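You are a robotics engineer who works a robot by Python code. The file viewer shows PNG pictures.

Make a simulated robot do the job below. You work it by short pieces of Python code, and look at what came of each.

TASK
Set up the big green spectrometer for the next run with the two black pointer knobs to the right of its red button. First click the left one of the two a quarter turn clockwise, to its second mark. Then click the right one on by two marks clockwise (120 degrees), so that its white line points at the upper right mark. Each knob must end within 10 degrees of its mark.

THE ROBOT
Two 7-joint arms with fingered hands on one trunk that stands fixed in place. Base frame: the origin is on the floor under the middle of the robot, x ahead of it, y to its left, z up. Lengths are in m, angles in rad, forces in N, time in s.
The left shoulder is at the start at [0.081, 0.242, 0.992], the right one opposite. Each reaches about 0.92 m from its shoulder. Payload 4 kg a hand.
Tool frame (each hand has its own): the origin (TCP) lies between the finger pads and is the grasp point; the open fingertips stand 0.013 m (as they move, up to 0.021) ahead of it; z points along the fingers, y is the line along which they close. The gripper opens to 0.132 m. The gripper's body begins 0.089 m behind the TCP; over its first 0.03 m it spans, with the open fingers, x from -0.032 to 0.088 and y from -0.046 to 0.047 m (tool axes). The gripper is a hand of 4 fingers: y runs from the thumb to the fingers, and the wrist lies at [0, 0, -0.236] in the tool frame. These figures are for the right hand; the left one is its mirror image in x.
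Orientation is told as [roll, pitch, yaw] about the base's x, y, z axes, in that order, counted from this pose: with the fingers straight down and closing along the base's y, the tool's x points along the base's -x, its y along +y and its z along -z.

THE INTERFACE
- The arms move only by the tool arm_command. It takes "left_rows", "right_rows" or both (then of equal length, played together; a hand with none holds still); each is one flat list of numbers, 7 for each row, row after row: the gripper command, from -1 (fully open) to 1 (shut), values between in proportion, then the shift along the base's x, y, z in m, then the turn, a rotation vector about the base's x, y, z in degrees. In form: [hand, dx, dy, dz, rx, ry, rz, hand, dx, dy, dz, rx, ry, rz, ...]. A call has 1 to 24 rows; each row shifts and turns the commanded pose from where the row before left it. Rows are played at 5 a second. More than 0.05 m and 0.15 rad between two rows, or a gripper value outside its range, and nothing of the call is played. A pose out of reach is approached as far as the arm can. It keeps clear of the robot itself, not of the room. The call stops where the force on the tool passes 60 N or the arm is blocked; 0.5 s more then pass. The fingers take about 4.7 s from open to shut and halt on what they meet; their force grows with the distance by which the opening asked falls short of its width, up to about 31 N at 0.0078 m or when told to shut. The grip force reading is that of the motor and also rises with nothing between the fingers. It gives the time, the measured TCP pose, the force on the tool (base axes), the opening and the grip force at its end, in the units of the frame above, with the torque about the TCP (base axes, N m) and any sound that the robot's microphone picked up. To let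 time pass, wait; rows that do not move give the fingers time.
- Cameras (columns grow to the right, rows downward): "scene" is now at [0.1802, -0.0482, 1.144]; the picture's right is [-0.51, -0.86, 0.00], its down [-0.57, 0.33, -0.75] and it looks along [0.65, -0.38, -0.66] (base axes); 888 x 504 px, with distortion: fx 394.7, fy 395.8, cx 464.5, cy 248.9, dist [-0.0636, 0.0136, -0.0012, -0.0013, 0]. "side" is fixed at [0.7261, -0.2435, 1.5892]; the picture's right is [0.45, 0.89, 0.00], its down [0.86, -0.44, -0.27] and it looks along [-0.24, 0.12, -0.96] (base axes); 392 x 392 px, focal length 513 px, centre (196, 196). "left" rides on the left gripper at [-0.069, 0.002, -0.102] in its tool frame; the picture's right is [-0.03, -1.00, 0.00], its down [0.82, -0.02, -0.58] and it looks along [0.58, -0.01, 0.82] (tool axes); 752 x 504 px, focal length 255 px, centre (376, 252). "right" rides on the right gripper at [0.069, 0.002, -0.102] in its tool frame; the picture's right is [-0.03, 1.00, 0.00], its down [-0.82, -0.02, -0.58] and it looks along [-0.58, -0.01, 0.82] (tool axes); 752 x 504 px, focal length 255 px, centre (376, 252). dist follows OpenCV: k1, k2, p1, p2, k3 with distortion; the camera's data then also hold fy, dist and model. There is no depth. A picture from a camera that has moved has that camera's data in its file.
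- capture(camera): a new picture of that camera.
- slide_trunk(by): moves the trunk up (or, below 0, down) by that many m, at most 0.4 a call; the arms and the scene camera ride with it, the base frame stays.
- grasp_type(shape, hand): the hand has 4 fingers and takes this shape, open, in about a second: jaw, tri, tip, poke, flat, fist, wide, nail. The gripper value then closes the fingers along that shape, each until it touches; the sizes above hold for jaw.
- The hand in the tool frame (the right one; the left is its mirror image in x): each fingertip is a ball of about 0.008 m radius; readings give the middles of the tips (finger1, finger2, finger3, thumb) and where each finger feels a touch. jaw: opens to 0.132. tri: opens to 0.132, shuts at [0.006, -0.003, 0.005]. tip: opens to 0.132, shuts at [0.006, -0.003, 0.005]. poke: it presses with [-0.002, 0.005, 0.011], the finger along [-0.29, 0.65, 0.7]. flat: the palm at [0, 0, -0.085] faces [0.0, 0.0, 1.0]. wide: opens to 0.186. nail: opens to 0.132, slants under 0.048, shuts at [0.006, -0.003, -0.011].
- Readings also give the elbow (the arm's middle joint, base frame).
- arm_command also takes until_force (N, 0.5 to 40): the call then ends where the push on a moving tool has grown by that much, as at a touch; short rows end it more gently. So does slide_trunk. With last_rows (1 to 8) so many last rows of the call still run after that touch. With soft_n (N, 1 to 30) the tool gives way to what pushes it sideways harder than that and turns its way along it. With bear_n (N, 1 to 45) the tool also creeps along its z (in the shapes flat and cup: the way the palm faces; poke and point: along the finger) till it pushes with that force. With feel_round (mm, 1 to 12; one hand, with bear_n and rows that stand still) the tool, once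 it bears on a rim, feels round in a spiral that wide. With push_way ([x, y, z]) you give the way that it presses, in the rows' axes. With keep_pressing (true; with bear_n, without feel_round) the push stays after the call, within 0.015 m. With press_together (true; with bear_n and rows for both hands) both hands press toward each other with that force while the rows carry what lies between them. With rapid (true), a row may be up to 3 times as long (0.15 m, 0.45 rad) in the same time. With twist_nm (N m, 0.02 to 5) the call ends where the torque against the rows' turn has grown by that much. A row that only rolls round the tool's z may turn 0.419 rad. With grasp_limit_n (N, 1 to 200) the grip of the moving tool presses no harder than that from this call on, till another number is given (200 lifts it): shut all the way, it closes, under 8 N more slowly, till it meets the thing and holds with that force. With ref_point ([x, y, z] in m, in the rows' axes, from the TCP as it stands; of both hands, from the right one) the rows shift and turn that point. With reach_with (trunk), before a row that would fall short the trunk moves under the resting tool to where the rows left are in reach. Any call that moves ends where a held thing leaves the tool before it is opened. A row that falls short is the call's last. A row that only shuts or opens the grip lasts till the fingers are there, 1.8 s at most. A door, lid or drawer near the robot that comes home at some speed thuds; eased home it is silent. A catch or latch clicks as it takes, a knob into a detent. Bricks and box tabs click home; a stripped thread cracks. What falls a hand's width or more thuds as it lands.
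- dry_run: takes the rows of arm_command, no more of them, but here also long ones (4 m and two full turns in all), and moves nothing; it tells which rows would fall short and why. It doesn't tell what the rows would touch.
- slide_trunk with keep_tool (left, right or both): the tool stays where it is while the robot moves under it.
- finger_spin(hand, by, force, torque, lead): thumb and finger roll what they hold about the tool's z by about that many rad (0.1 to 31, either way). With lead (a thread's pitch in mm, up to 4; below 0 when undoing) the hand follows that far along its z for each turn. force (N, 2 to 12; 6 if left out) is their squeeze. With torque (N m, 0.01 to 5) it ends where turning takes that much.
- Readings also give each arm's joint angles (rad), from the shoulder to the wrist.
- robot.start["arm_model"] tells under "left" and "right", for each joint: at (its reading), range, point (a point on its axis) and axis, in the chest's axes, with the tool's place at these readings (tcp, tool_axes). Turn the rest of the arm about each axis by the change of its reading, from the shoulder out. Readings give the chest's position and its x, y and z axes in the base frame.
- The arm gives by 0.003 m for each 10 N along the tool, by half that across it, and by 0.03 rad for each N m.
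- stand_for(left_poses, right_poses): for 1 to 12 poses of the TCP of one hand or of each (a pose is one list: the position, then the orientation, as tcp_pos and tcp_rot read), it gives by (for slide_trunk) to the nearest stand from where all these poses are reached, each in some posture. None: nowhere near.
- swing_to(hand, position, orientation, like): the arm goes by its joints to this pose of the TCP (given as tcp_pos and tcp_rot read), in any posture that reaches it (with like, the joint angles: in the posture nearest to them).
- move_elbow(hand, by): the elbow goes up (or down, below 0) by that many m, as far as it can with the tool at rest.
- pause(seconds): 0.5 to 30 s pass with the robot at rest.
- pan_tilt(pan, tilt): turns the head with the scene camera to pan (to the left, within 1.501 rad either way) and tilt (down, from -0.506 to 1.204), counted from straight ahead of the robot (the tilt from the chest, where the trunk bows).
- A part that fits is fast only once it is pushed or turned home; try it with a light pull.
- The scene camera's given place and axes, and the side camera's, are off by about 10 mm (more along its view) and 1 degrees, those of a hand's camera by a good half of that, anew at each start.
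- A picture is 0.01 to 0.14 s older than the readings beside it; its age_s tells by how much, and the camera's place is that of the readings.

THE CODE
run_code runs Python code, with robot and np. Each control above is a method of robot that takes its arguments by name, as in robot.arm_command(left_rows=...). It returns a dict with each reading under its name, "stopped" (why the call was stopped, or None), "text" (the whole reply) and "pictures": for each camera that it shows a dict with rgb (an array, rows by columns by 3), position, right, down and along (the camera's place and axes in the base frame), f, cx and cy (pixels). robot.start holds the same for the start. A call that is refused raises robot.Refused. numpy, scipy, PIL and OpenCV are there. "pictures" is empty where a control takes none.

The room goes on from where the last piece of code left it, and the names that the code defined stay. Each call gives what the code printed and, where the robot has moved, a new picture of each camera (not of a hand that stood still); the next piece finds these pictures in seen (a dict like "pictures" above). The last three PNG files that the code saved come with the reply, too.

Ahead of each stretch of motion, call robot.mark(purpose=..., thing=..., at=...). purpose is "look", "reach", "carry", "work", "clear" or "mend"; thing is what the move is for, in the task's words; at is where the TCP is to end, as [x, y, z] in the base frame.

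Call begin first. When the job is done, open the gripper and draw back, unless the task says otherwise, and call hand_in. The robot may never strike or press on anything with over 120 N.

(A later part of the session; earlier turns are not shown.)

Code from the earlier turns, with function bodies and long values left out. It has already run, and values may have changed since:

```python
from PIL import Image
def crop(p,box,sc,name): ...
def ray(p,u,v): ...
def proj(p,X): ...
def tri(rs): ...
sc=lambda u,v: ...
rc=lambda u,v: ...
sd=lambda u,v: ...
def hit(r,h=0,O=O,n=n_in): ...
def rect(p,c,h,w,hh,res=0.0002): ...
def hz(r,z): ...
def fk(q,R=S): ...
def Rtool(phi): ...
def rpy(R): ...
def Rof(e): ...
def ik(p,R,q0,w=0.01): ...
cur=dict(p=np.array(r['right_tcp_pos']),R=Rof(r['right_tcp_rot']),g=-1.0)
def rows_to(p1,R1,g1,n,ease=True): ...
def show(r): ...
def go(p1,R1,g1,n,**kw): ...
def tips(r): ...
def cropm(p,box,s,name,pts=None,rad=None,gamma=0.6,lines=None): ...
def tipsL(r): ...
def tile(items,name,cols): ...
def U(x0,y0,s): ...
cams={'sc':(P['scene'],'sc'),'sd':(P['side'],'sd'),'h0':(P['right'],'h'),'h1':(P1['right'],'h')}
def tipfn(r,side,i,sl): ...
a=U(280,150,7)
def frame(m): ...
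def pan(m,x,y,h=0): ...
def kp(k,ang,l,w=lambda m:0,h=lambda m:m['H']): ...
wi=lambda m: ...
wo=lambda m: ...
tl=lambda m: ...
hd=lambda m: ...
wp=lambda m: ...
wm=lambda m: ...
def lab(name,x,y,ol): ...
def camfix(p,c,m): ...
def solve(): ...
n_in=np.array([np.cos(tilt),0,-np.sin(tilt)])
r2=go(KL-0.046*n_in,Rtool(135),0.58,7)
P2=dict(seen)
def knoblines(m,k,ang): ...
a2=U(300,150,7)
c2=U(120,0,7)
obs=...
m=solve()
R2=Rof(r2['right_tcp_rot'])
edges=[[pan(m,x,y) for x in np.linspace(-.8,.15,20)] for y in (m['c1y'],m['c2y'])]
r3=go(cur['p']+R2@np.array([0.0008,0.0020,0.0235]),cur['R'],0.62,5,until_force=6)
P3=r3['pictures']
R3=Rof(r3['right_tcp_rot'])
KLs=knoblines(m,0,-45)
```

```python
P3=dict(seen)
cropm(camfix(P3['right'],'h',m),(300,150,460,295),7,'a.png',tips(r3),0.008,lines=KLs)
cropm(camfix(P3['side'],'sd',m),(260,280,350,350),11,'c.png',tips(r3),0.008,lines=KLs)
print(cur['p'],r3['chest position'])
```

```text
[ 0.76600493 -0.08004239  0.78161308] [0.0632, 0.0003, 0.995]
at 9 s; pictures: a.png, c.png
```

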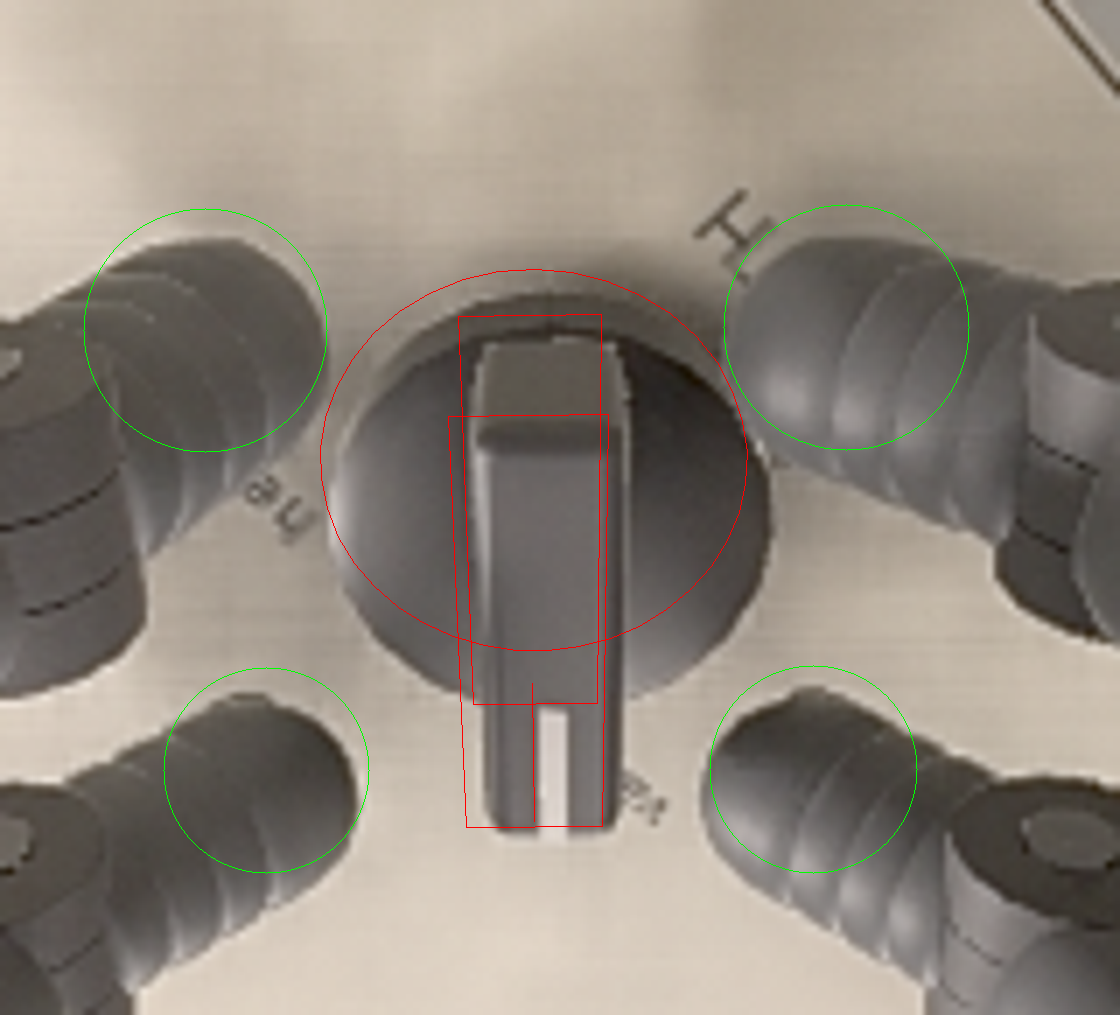

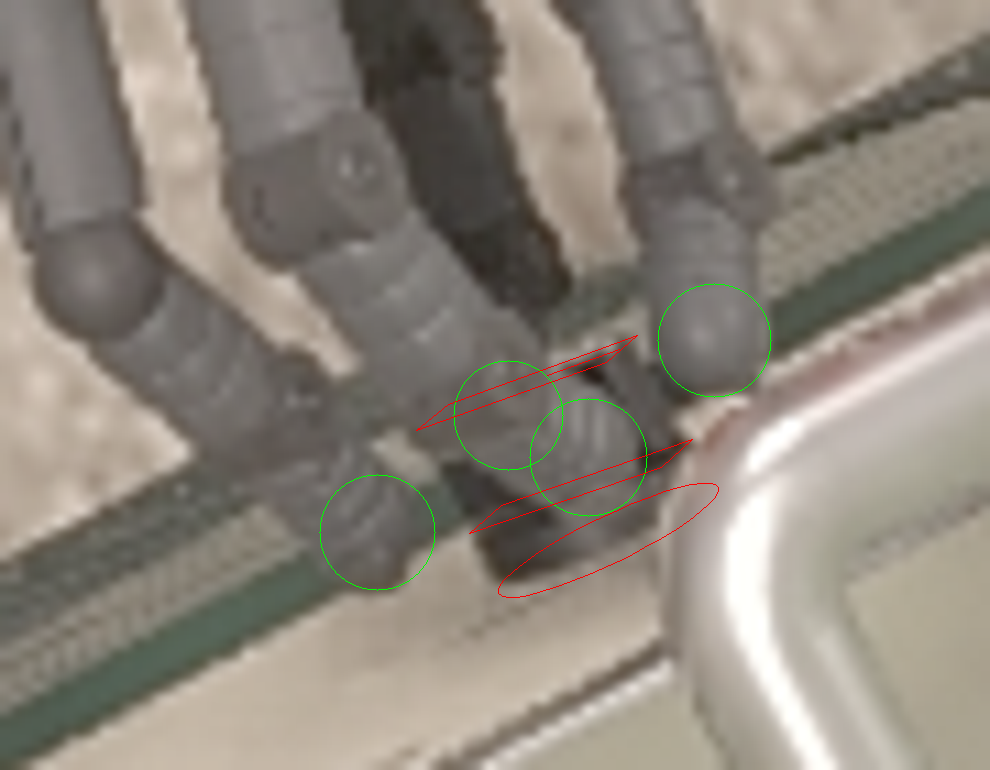

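```python
d=R3@np.array([-0.0005,0.0013,-0.0003])
rows=[1,*map(float,d),0,0,0]+[1,0,0,0,0,0,0]*3
r4=robot.arm_command(right_rows=rows,grasp_limit_n=14); cur['p']=cur['p']+d;cur['g']=1;show(r4)
```

```text
t: 10.7
right_tcp_pos: [0.7653, -0.0805, 0.7825]
right_tcp_rot: [-1.414, -0.783, 1.461]
right_ft_force: [0.9, 1.4, 0.0]
right_mean force: [-0.08, 0.13, -0.11]
right_ft_torque: [0.02, 0.02, 0.0]
right_gripper_width: 0.0066
right_grasp_force: 14.1
right_shape: tip
right_fingertips: [[0.0184, 0.0107, 0.0055], [-0.0179, 0.0106, 0.0051], [-0.0179, -0.0118, 0.0048], [0.0183, -0.0112, 0.005]]
right_touch: [[0.0176, 0.0052, 0.0053], [-0.0166, 0.0047, 0.0049], [-0.0177, -0.0048, 0.005], [0.0165, -0.0049, 0.0045]]
right_joint angles: [1.831, 0.353, -2.124, 1.642, -0.075, -1.272, -0.243]
right_elbow: [0.4212, -0.3376, 0.982]
right joints allow a turn about the tool's z of: [4.887, -3.142]
trunk travel left (down, up): [-0.222, 0.533]
stopped None
at 11 s; pictures: scene, right, side
```

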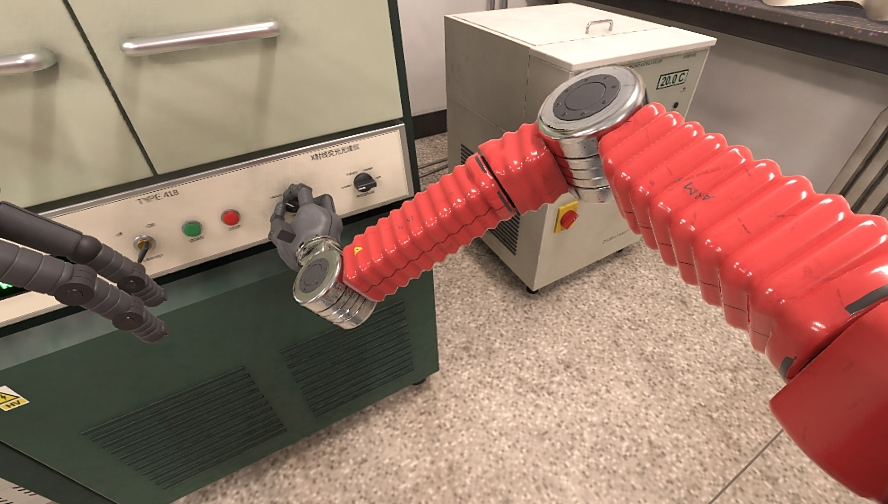

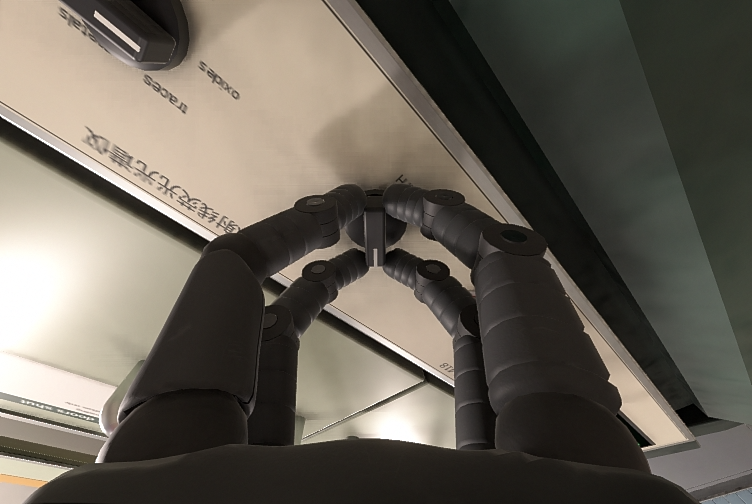

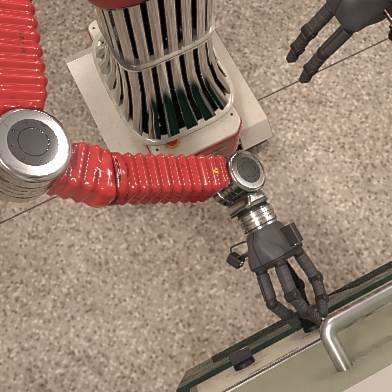

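```python
P4=dict(seen); pL=cur['p'].copy()
robot.mark(purpose="work",thing="left black pointer knob",at=list(map(float,cur['p'])))
r5=go(cur['p'],Rtool(225),1,17,twist_nm=0.8)
```

```text
t: 14.3
right_tcp_pos: [0.7658, -0.0807, 0.7824]
right_tcp_rot: [1.416, -0.781, -1.467]
right_ft_force: [1.4, -2.3, 2.4]
right_ft_torque: [-0.03, 0.0, 0.04]
right_gripper_width: 0.0058
right_grasp_force: 13.7
right_shape: tip
right_fingertips: [[0.0179, 0.0106, 0.0036], [-0.0182, 0.0097, 0.0052], [-0.0181, -0.0104, 0.0047], [0.0181, -0.009, 0.0047]]
right_touch: [[0.017, 0.006, 0.0048], [-0.017, 0.0054, 0.0055], [-0.0172, -0.0053, 0.0048], [0.0168, -0.0049, 0.0049]]
right_joint angles: [1.445, 0.45, -1.597, 1.632, -0.286, -1.208, 0.916]
right_elbow: [0.3919, -0.3675, 0.8703]
right joints allow a turn about the tool's z of: [3.316, -4.712]
trunk travel left (down, up): [-0.222, 0.533]
heard: click
stopped None
at 14 s; pictures: scene, right, side
```

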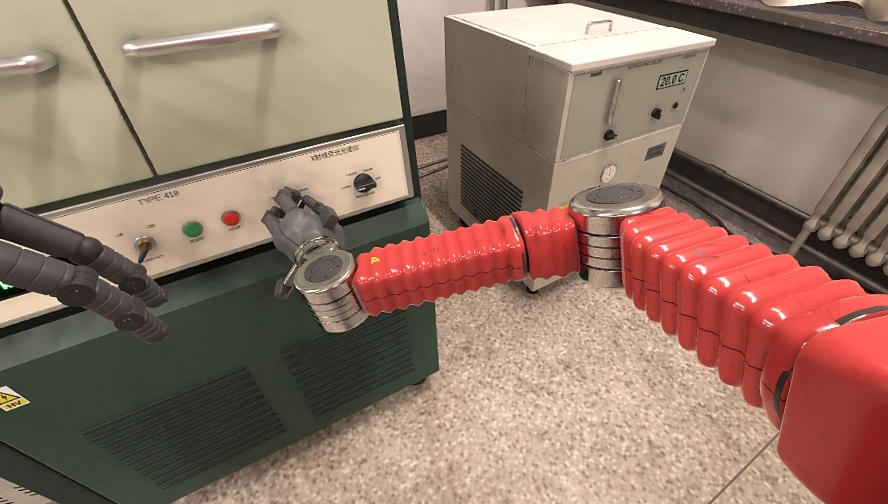

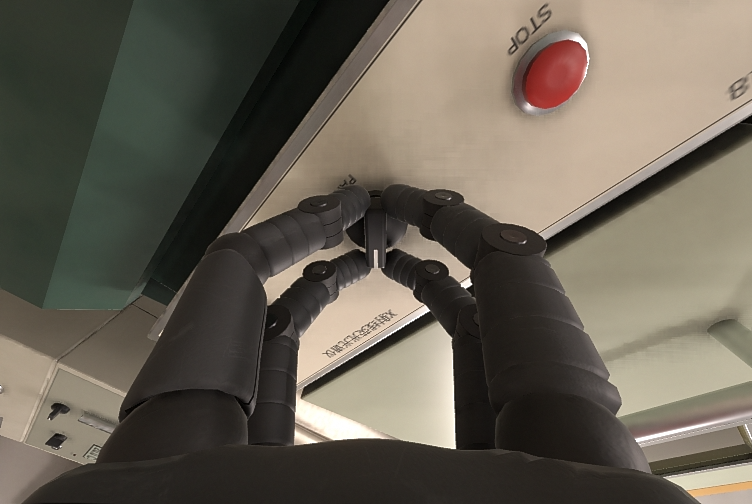

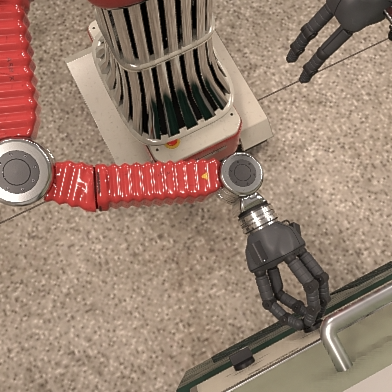

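```python
robot.mark(purpose="clear",thing="left black pointer knob",at=list(map(float,pL-0.028*n_in)))
cur['g']=0.6
rows=[0.6,0,0,0,0,0,0]+rows_to(pL-0.028*n_in,cur['R'],0.6,4)
r6=robot.arm_command(right_rows=rows);cur['p']=pL-0.028*n_in;show(r6)
if r6['stopped'] is None:
    pR=pL+np.array([-0.0003,-0.120,0])
    robot.mark(purpose="reach",thing="right black pointer knob",at=list(map(float,pR)))
    w=np.array([.3,.65]+[1]*14+[.65,.3]);w/=w.sum()
    dp=pR-0.024*n_in-cur['p']; rv=-135*n_in
    rows=[]
    for x in w: rows+=[0.6,*map(float,dp*x),*map(float,rv*x)]
    r7=robot.arm_command(right_rows=rows);cur.update(p=cur['p']+dp,R=Rtool(90));show(r7)
```

```text
t: 16.8
right_tcp_pos: [0.7376, -0.0794, 0.7862]
right_tcp_rot: [1.416, -0.783, -1.467]
right_ft_force: [-0.1, 0.2, -0.4]
right_ft_torque: [-0.03, -0.01, 0.04]
right_gripper_width: 0.026
right_grasp_force: 0.0
right_shape: tip
right_fingertips: [[0.0178, 0.0206, 0.0049], [-0.0182, 0.0213, 0.0054], [-0.0178, -0.0211, 0.0053], [0.0184, -0.0213, 0.0048]]
right_joint angles: [1.447, 0.48, -1.614, 1.742, -0.288, -1.288, 0.908]
right_elbow: [0.3855, -0.3795, 0.8767]
right joints allow a turn about the tool's z of: [3.316, -4.712]
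trunk travel left (down, up): [-0.222, 0.533]
stopped None
t: 20.8
right_tcp_pos: [0.7406, -0.1986, 0.785]
right_tcp_rot: [-1.459, -0.003, 1.576]
right_ft_force: [-0.2, 0.1, 0.8]
right_ft_torque: [0.02, -0.01, 0.03]
right_gripper_width: 0.026
right_grasp_force: 0.1
right_shape: tip
right_fingertips: [[0.0178, 0.0206, 0.0049], [-0.0182, 0.0213, 0.0054], [-0.0178, -0.0211, 0.0053], [0.0184, -0.0213, 0.0048]]
right_joint angles: [1.871, 0.67, -2.178, 1.841, -0.234, -1.187, -1.007]
right_elbow: [0.3741, -0.4425, 0.9913]
right joints allow a turn about the tool's z of: [6.283, -2.269]
trunk travel left (down, up): [-0.222, 0.533]
stopped None
at 21 s; pictures: scene, right, side
```

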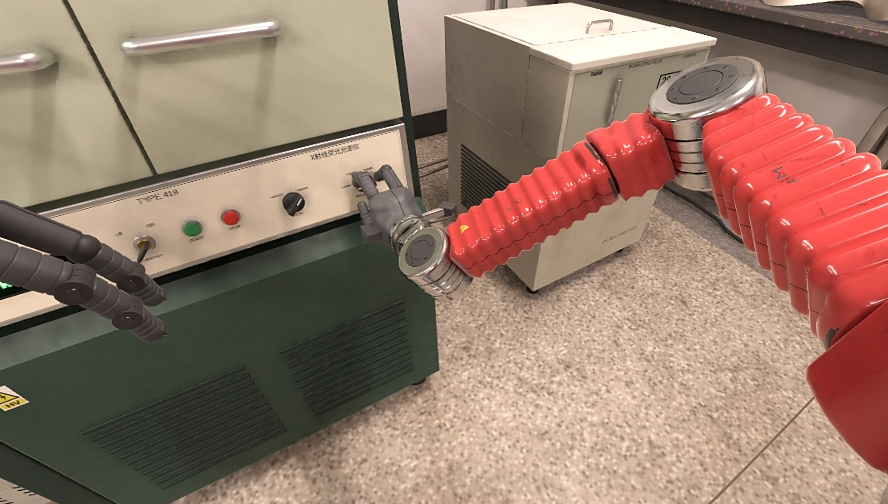

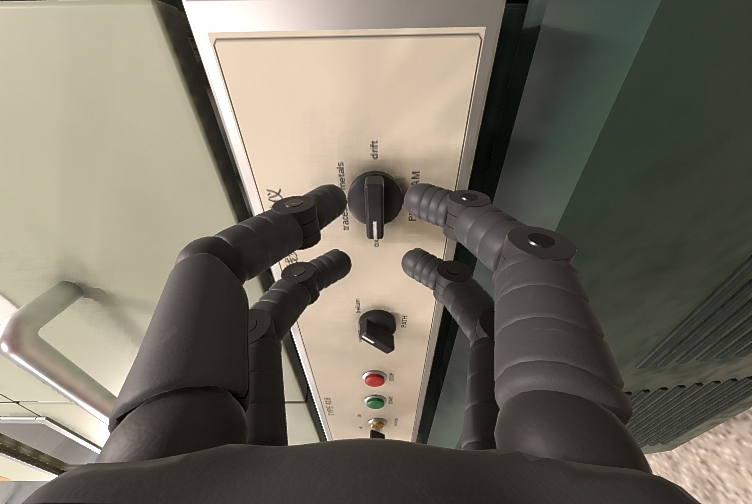

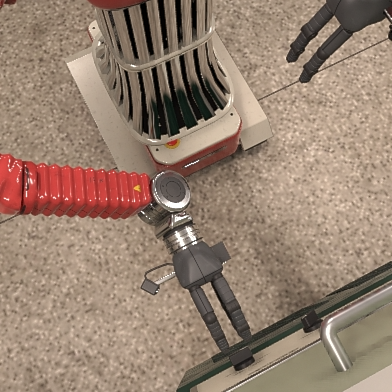

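```python
P7=dict(seen)
KLs=knoblines(m,0,45)+knoblines(m,1,-90)
cropm(camfix(P7['right'],'h',m),(300,150,460,295),7,'a.png',tips(r7),0.008,lines=KLs)
cropm(camfix(P7['side'],'sd',m),(195,305,285,380),11,'c.png',tips(r7),0.008,lines=KLs)
R7=Rof(r7['right_tcp_rot']); print('knob at h=.017 in tool',R7.T@(pan(m,m['sp'],0,.017)-r7['right_tcp_pos']),R7.T@(pan(m,m['sp'],0,.017)-cur['p']),cur['p'])
```

```text
knob at h=.017 in tool [ 0.00236097 -0.00113874  0.02998132] [ 0.00218459 -0.0023088   0.02895726] [ 0.74148802 -0.19876793  0.78372248]
at 21 s; pictures: a.png, c.png
```

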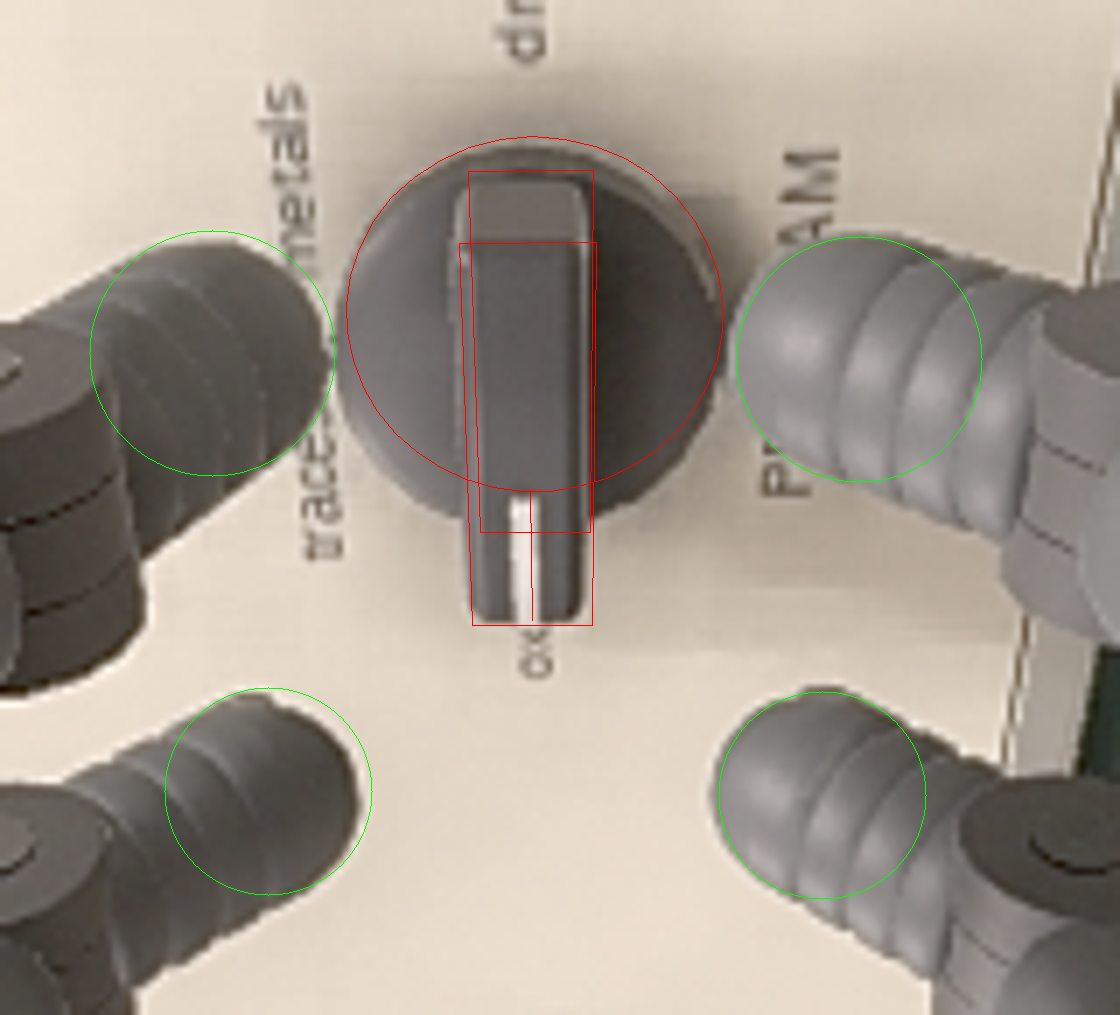

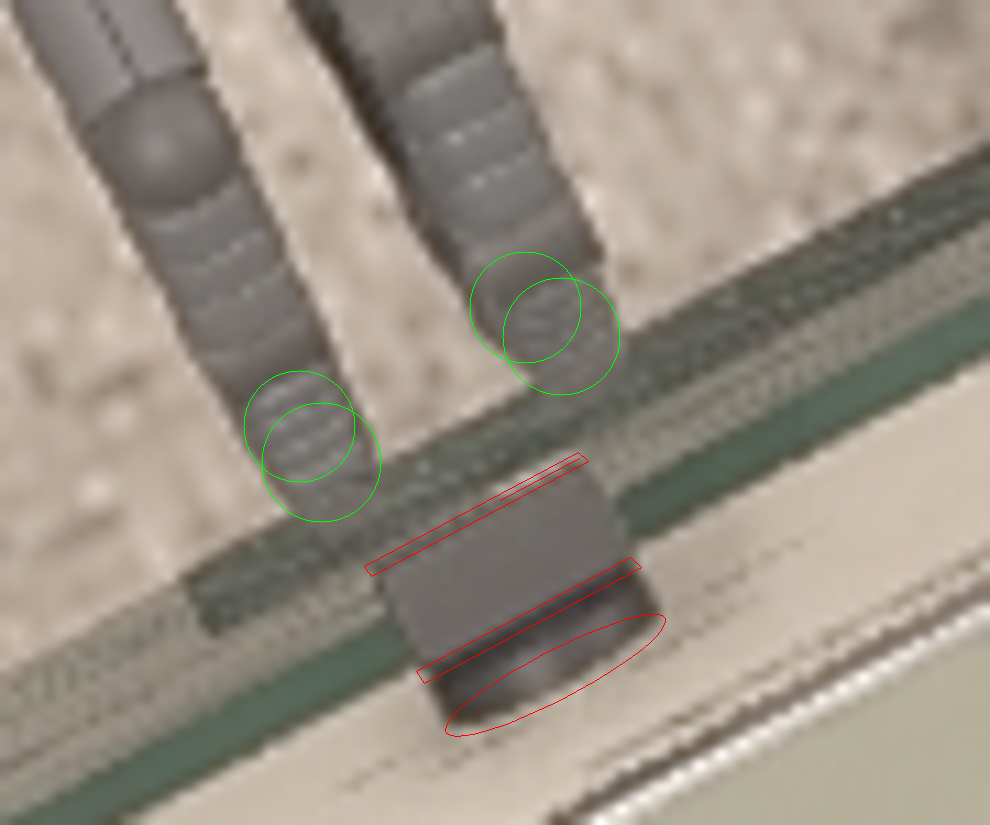

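```python
r8=go(cur['p']+R7@np.array([0.0019,-0.0008,0.0241]),cur['R'],0.6,5,until_force=6)
R8=Rof(r8['right_tcp_rot']); print('knob at h=.017 in tool',R8.T@(pan(m,m['sp'],0,.017)-r8['right_tcp_pos']))
p8=robot.capture(camera='right')['pictures']['right']
cropm(camfix(p8,'h',m),(300,150,460,295),7,'a.png',tips(r8),0.008,lines=KLs)
```

```text
t: 22.4
right_tcp_pos: [0.7652, -0.1996, 0.7826]
right_tcp_rot: [-1.459, -0.003, 1.577]
right_ft_force: [-0.3, 0.2, -0.3]
right_ft_torque: [0.01, 0.0, 0.02]
right_gripper_width: 0.026
right_grasp_force: 0.1
right_shape: tip
right_fingertips: [[0.0178, 0.0206, 0.0049], [-0.0182, 0.0213, 0.0054], [-0.0178, -0.0211, 0.0053], [0.0184, -0.0213, 0.0048]]
right_joint angles: [1.861, 0.644, -2.164, 1.751, -0.229, -1.124, -0.997]
right_elbow: [0.3818, -0.4349, 0.9879]
right joints allow a turn about the tool's z of: [6.283, -2.269]
trunk travel left (down, up): [-0.222, 0.533]
stopped None
knob at h=.017 in tool [ 0.00123111 -0.00077642  0.0052718 ]
at 22 s; pictures: scene, right, side, a.png
```

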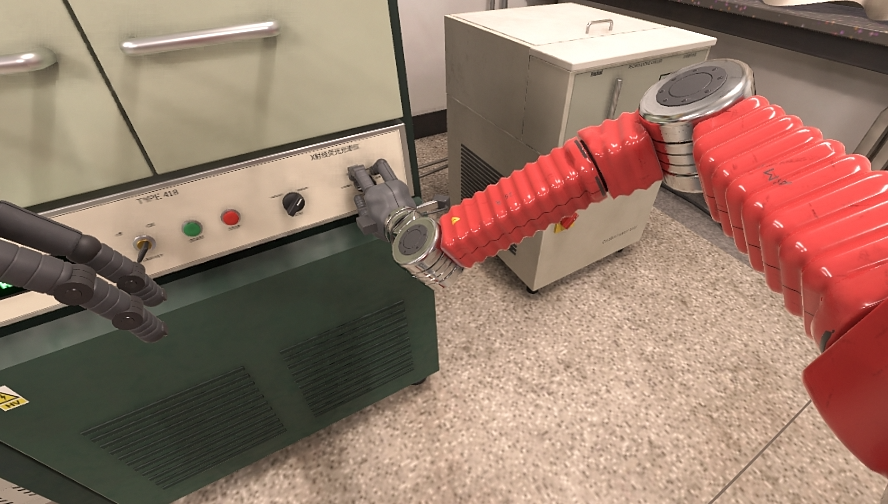

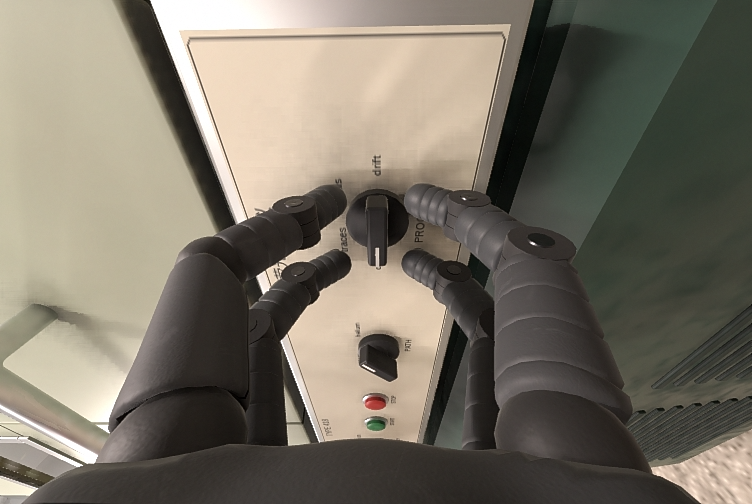

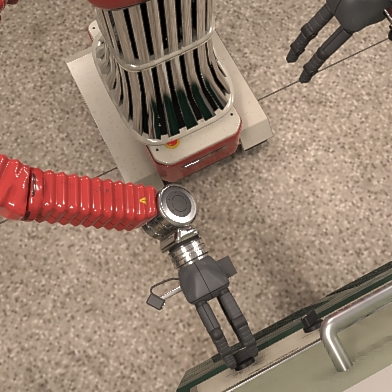

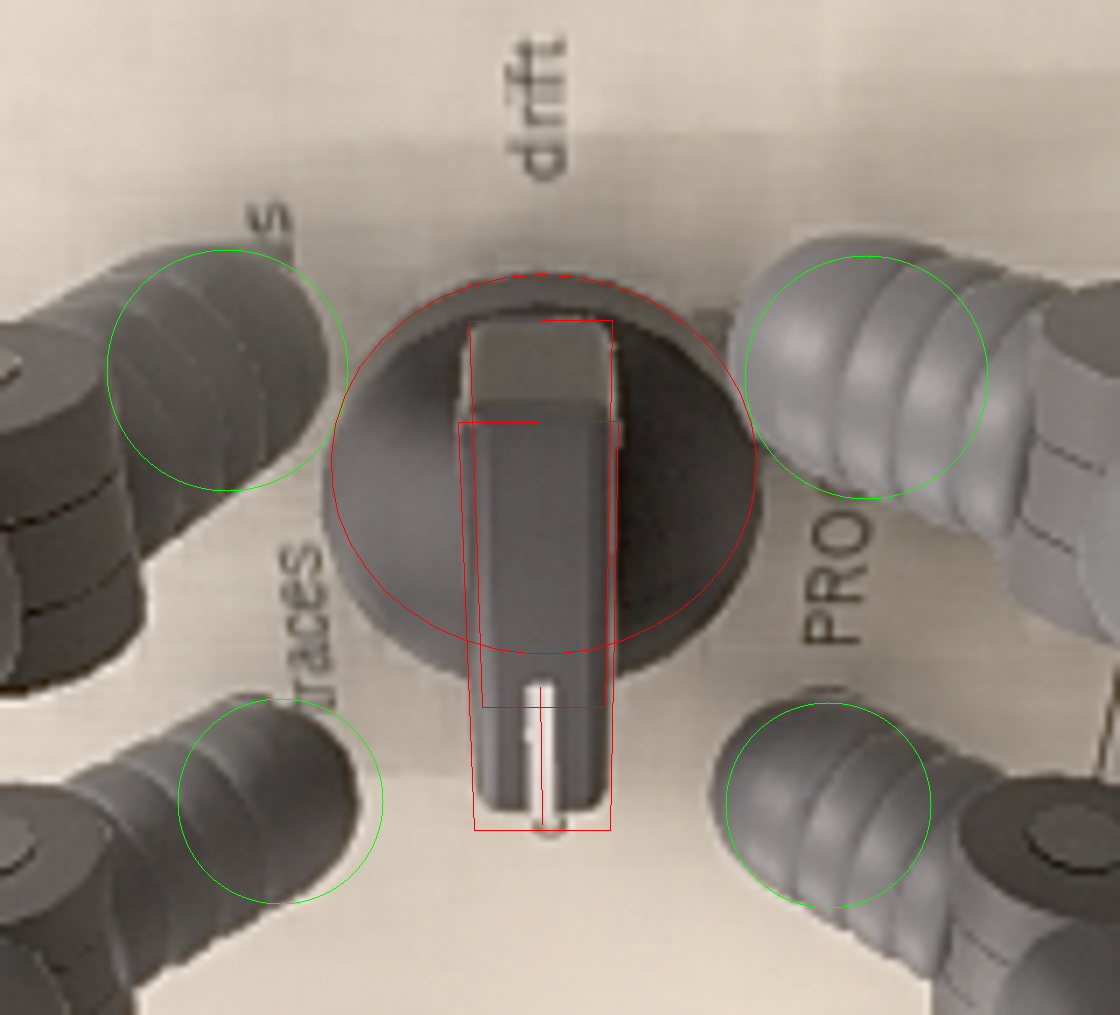

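```python
d=R8@np.array([0.0007,0.0006,0.0])
rows=[1,*map(float,d),0,0,0]+[1,0,0,0,0,0,0]*3
r9=robot.arm_command(right_rows=rows,grasp_limit_n=14); cur['p']=cur['p']+d;cur['g']=1;show(r9)
t=r9.get('right_touch') or []
if r9['stopped'] is None and len([x for x in t if x is not None and len(x)==3])==4 and r9['right_gripper_width']>0.005 and np.linalg.norm(r9['right_ft_force'])<6:
    robot.mark(purpose="work",thing="right black pointer knob",at=list(map(float,r9['right_tcp_pos'])))
    w=np.array([.2,.5,.8]+[1]*14+[.8,.5,.2]);w/=w.sum()
    rows=[]
    for x in w: rows+=[1,0,0,0,*map(float,120*n_in*x)]
    r10=robot.arm_command(right_rows=rows,twist_nm=0.8);cur['R']=Rtool(210);show(r10)
```

```text
t: 24.4
right_tcp_pos: [0.7638, -0.2005, 0.7828]
right_tcp_rot: [-1.459, -0.001, 1.577]
right_ft_force: [1.7, -2.3, 1.2]
right_mean force: [1.78, -1.55, -0.03]
right_ft_torque: [-0.02, 0.03, 0.03]
right_gripper_width: 0.0059
right_grasp_force: 14.6
right_shape: tip
right_fingertips: [[0.0184, 0.0091, 0.0046], [-0.0187, 0.0104, 0.0052], [-0.018, -0.0114, 0.0049], [0.0186, -0.0081, 0.0051]]
right_touch: [[0.0148, 0.0054, 0.0052], [-0.0177, 0.0057, 0.0073], [-0.0179, -0.0047, 0.0048], [0.0153, -0.0052, 0.0048]]
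right_joint angles: [1.859, 0.648, -2.164, 1.747, -0.23, -1.119, -0.997]
right_elbow: [0.3819, -0.4327, 0.9875]
right joints allow a turn about the tool's z of: [6.283, -2.269]
trunk travel left (down, up): [-0.222, 0.533]
stopped None
t: 28.8
right_tcp_pos: [0.7653, -0.1982, 0.782]
right_tcp_rot: [1.361, -1.032, -1.383]
right_ft_force: [2.2, 3.2, -1.1]
right_ft_torque: [0.01, 0.04, 0.08]
right_gripper_width: 0.0044
right_grasp_force: 14.2
right_shape: tip
right_fingertips: [[0.0175, 0.0105, 0.0052], [-0.0187, 0.0104, 0.0052], [-0.0181, -0.0097, 0.005], [0.0185, -0.0091, 0.0046]]
right_touch: [[0.0157, 0.0049, 0.0038], [-0.0179, 0.0045, 0.0064], [-0.0179, -0.0038, 0.0047], [0.0153, -0.0046, 0.0047]]
right_joint angles: [1.358, 0.74, -1.478, 1.745, -0.34, -1.005, 0.646]
right_elbow: [0.3352, -0.4574, 0.8706]
right joints allow a turn about the tool's z of: [4.189, -4.363]
trunk travel left (down, up): [-0.222, 0.533]
heard: click, click
stopped None
at 29 s; pictures: scene, right, side
```

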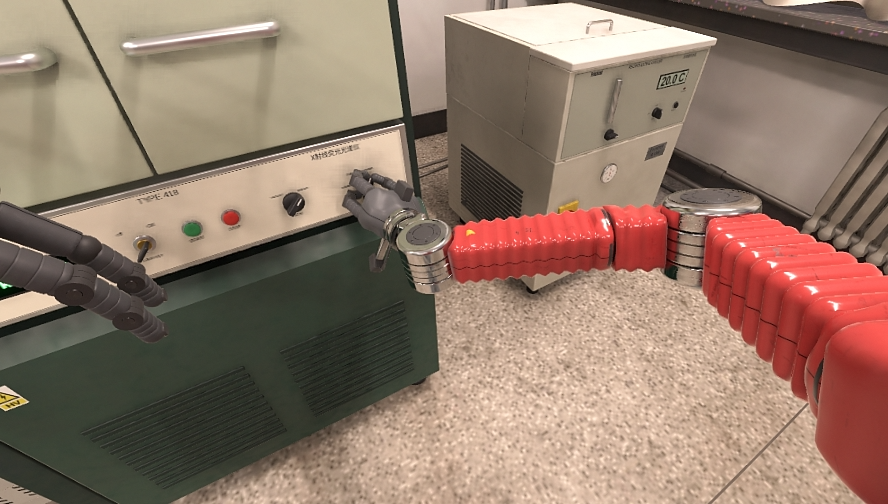

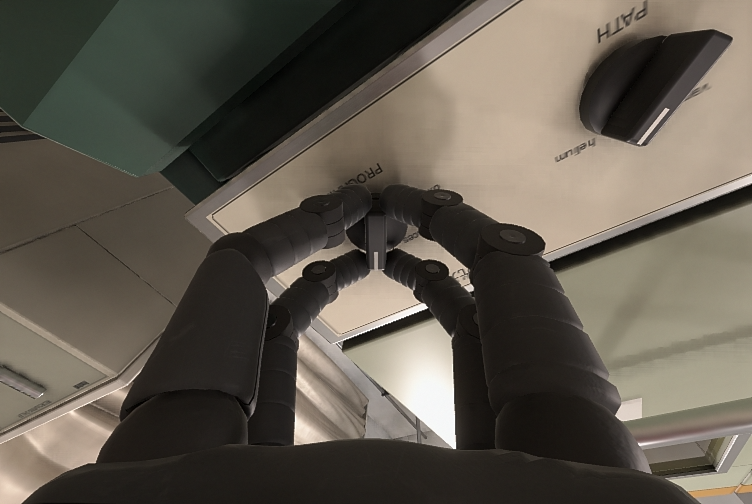

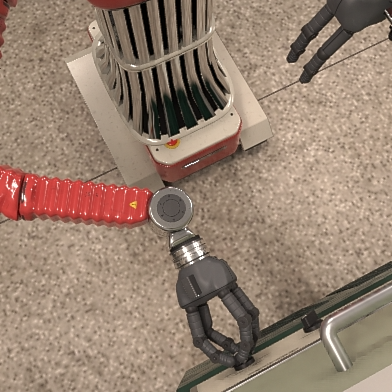

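```python
pe=cur['p']-0.12*n_in
robot.mark(purpose="clear",thing="right black pointer knob",at=list(map(float,pe)))
rows=[0.6,0,0,0,0,0,0]
w=np.array([.3,.7,1,1,1,1,1,1,1,1,.8,.6,.4,.2]);w/=w.sum()
gs=np.r_[0.6,0.6,0.55,np.linspace(0.45,-1,11)]
for x,g in zip(w,gs): rows+=[float(g),*map(float,-0.12*n_in*x),0,0,0]
r11=robot.arm_command(right_rows=rows);cur.update(p=pe,g=-1);show(r11)
```

```text
t: 34.1
right_tcp_pos: [0.6462, -0.2003, 0.7962]
right_tcp_rot: [1.356, -1.031, -1.382]
right_ft_force: [-0.1, -0.6, 0.3]
right_ft_torque: [0.01, -0.01, 0.0]
right_gripper_width: 0.0817
right_grasp_force: 0.0
right_shape: tip
right_fingertips: [[0.0178, 0.0501, 0.005], [-0.017, 0.0496, 0.0053], [-0.0184, -0.0505, 0.0049], [0.0189, -0.0494, 0.0044]]
right_joint angles: [1.281, 0.915, -1.506, 2.178, -0.387, -1.265, 0.607]
right_elbow: [0.2882, -0.5024, 0.872]
right joints allow a turn about the tool's z of: [4.014, -4.189]
trunk travel left (down, up): [-0.222, 0.534]
stopped None
at 34 s; pictures: scene, right, side
```

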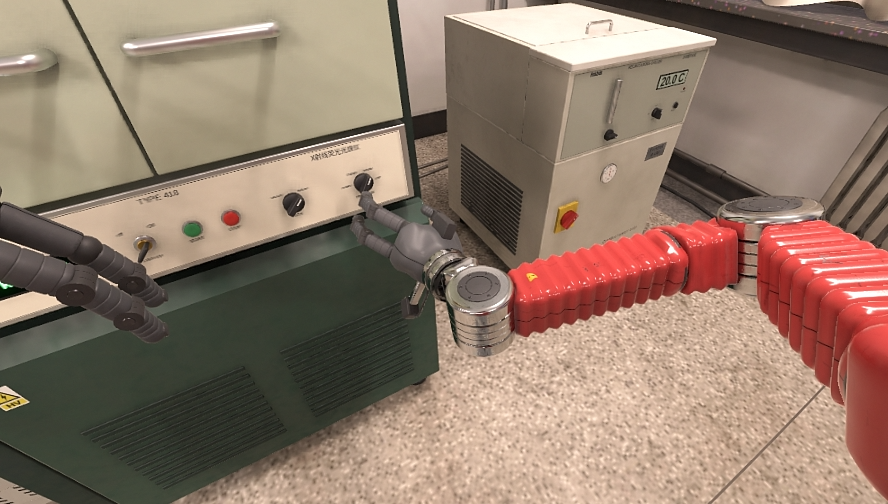

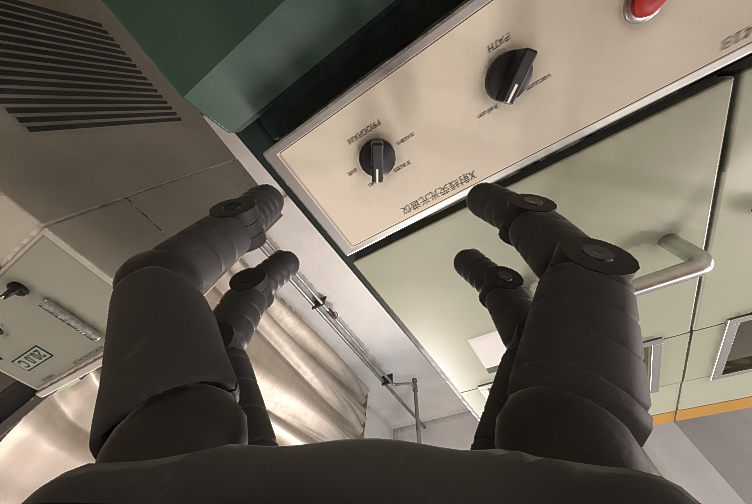

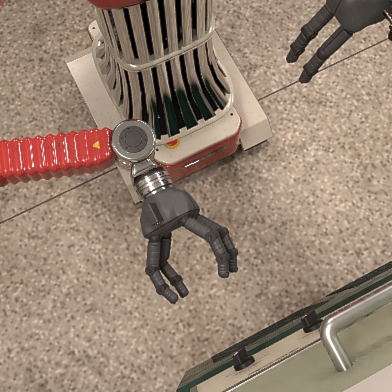

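```python
PF=dict(seen)
out=[]
for nm,c in (('right','h'),('scene','sc')):
    p=camfix(PF[nm],c,m); row=[]
    for k in (0,1):
        im=rect(p,pan(m,k*m['sp'],0),m['H'],0.05,0.05)
        g=im.mean(2); yy,xx=np.mgrid[:g.shape[0],:g.shape[1]]
        t0=np.radians((45,30)[k]); cx,cy=250+45*np.sin(t0),250-45*np.cos(t0)
        reg=np.hypot(xx-cx,yy-cy)<27; mk=reg&(g>0.6*g[reg].max())
        v=np.linalg.eigh(np.cov(xx[mk],-yy[mk]))[1][:,1]; v=v*np.sign(v[1])
        print(nm,('left','right')[k],round(np.degrees(np.arctan2(v[0],v[1])),1))
        row.append(im)
    out.append(np.hstack(row))
Image.fromarray(np.vstack(out)).save('a.png')
```

```text
right left 0.7
right right 25.2
scene left 44.3
scene right 30.5
at 34 s; pictures: a.png
```

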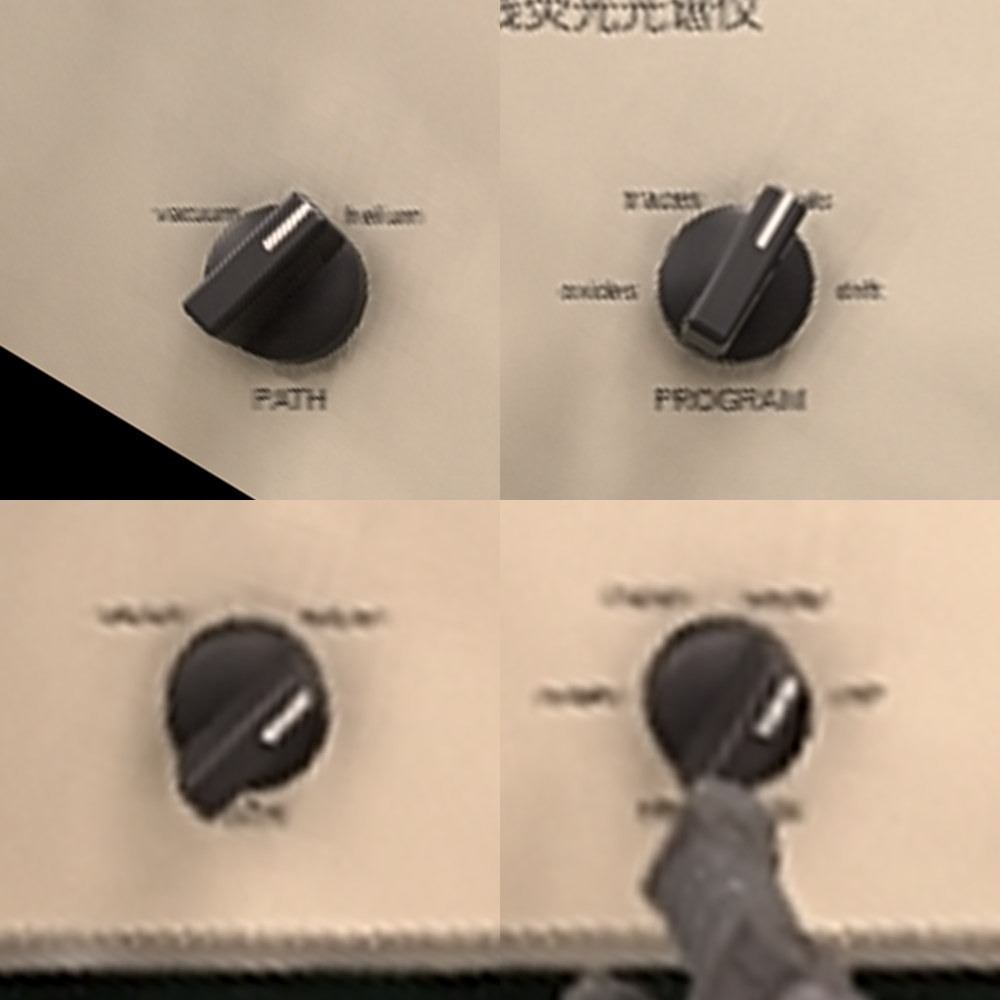

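Request:
hand_in()

```text
Handed in.
```

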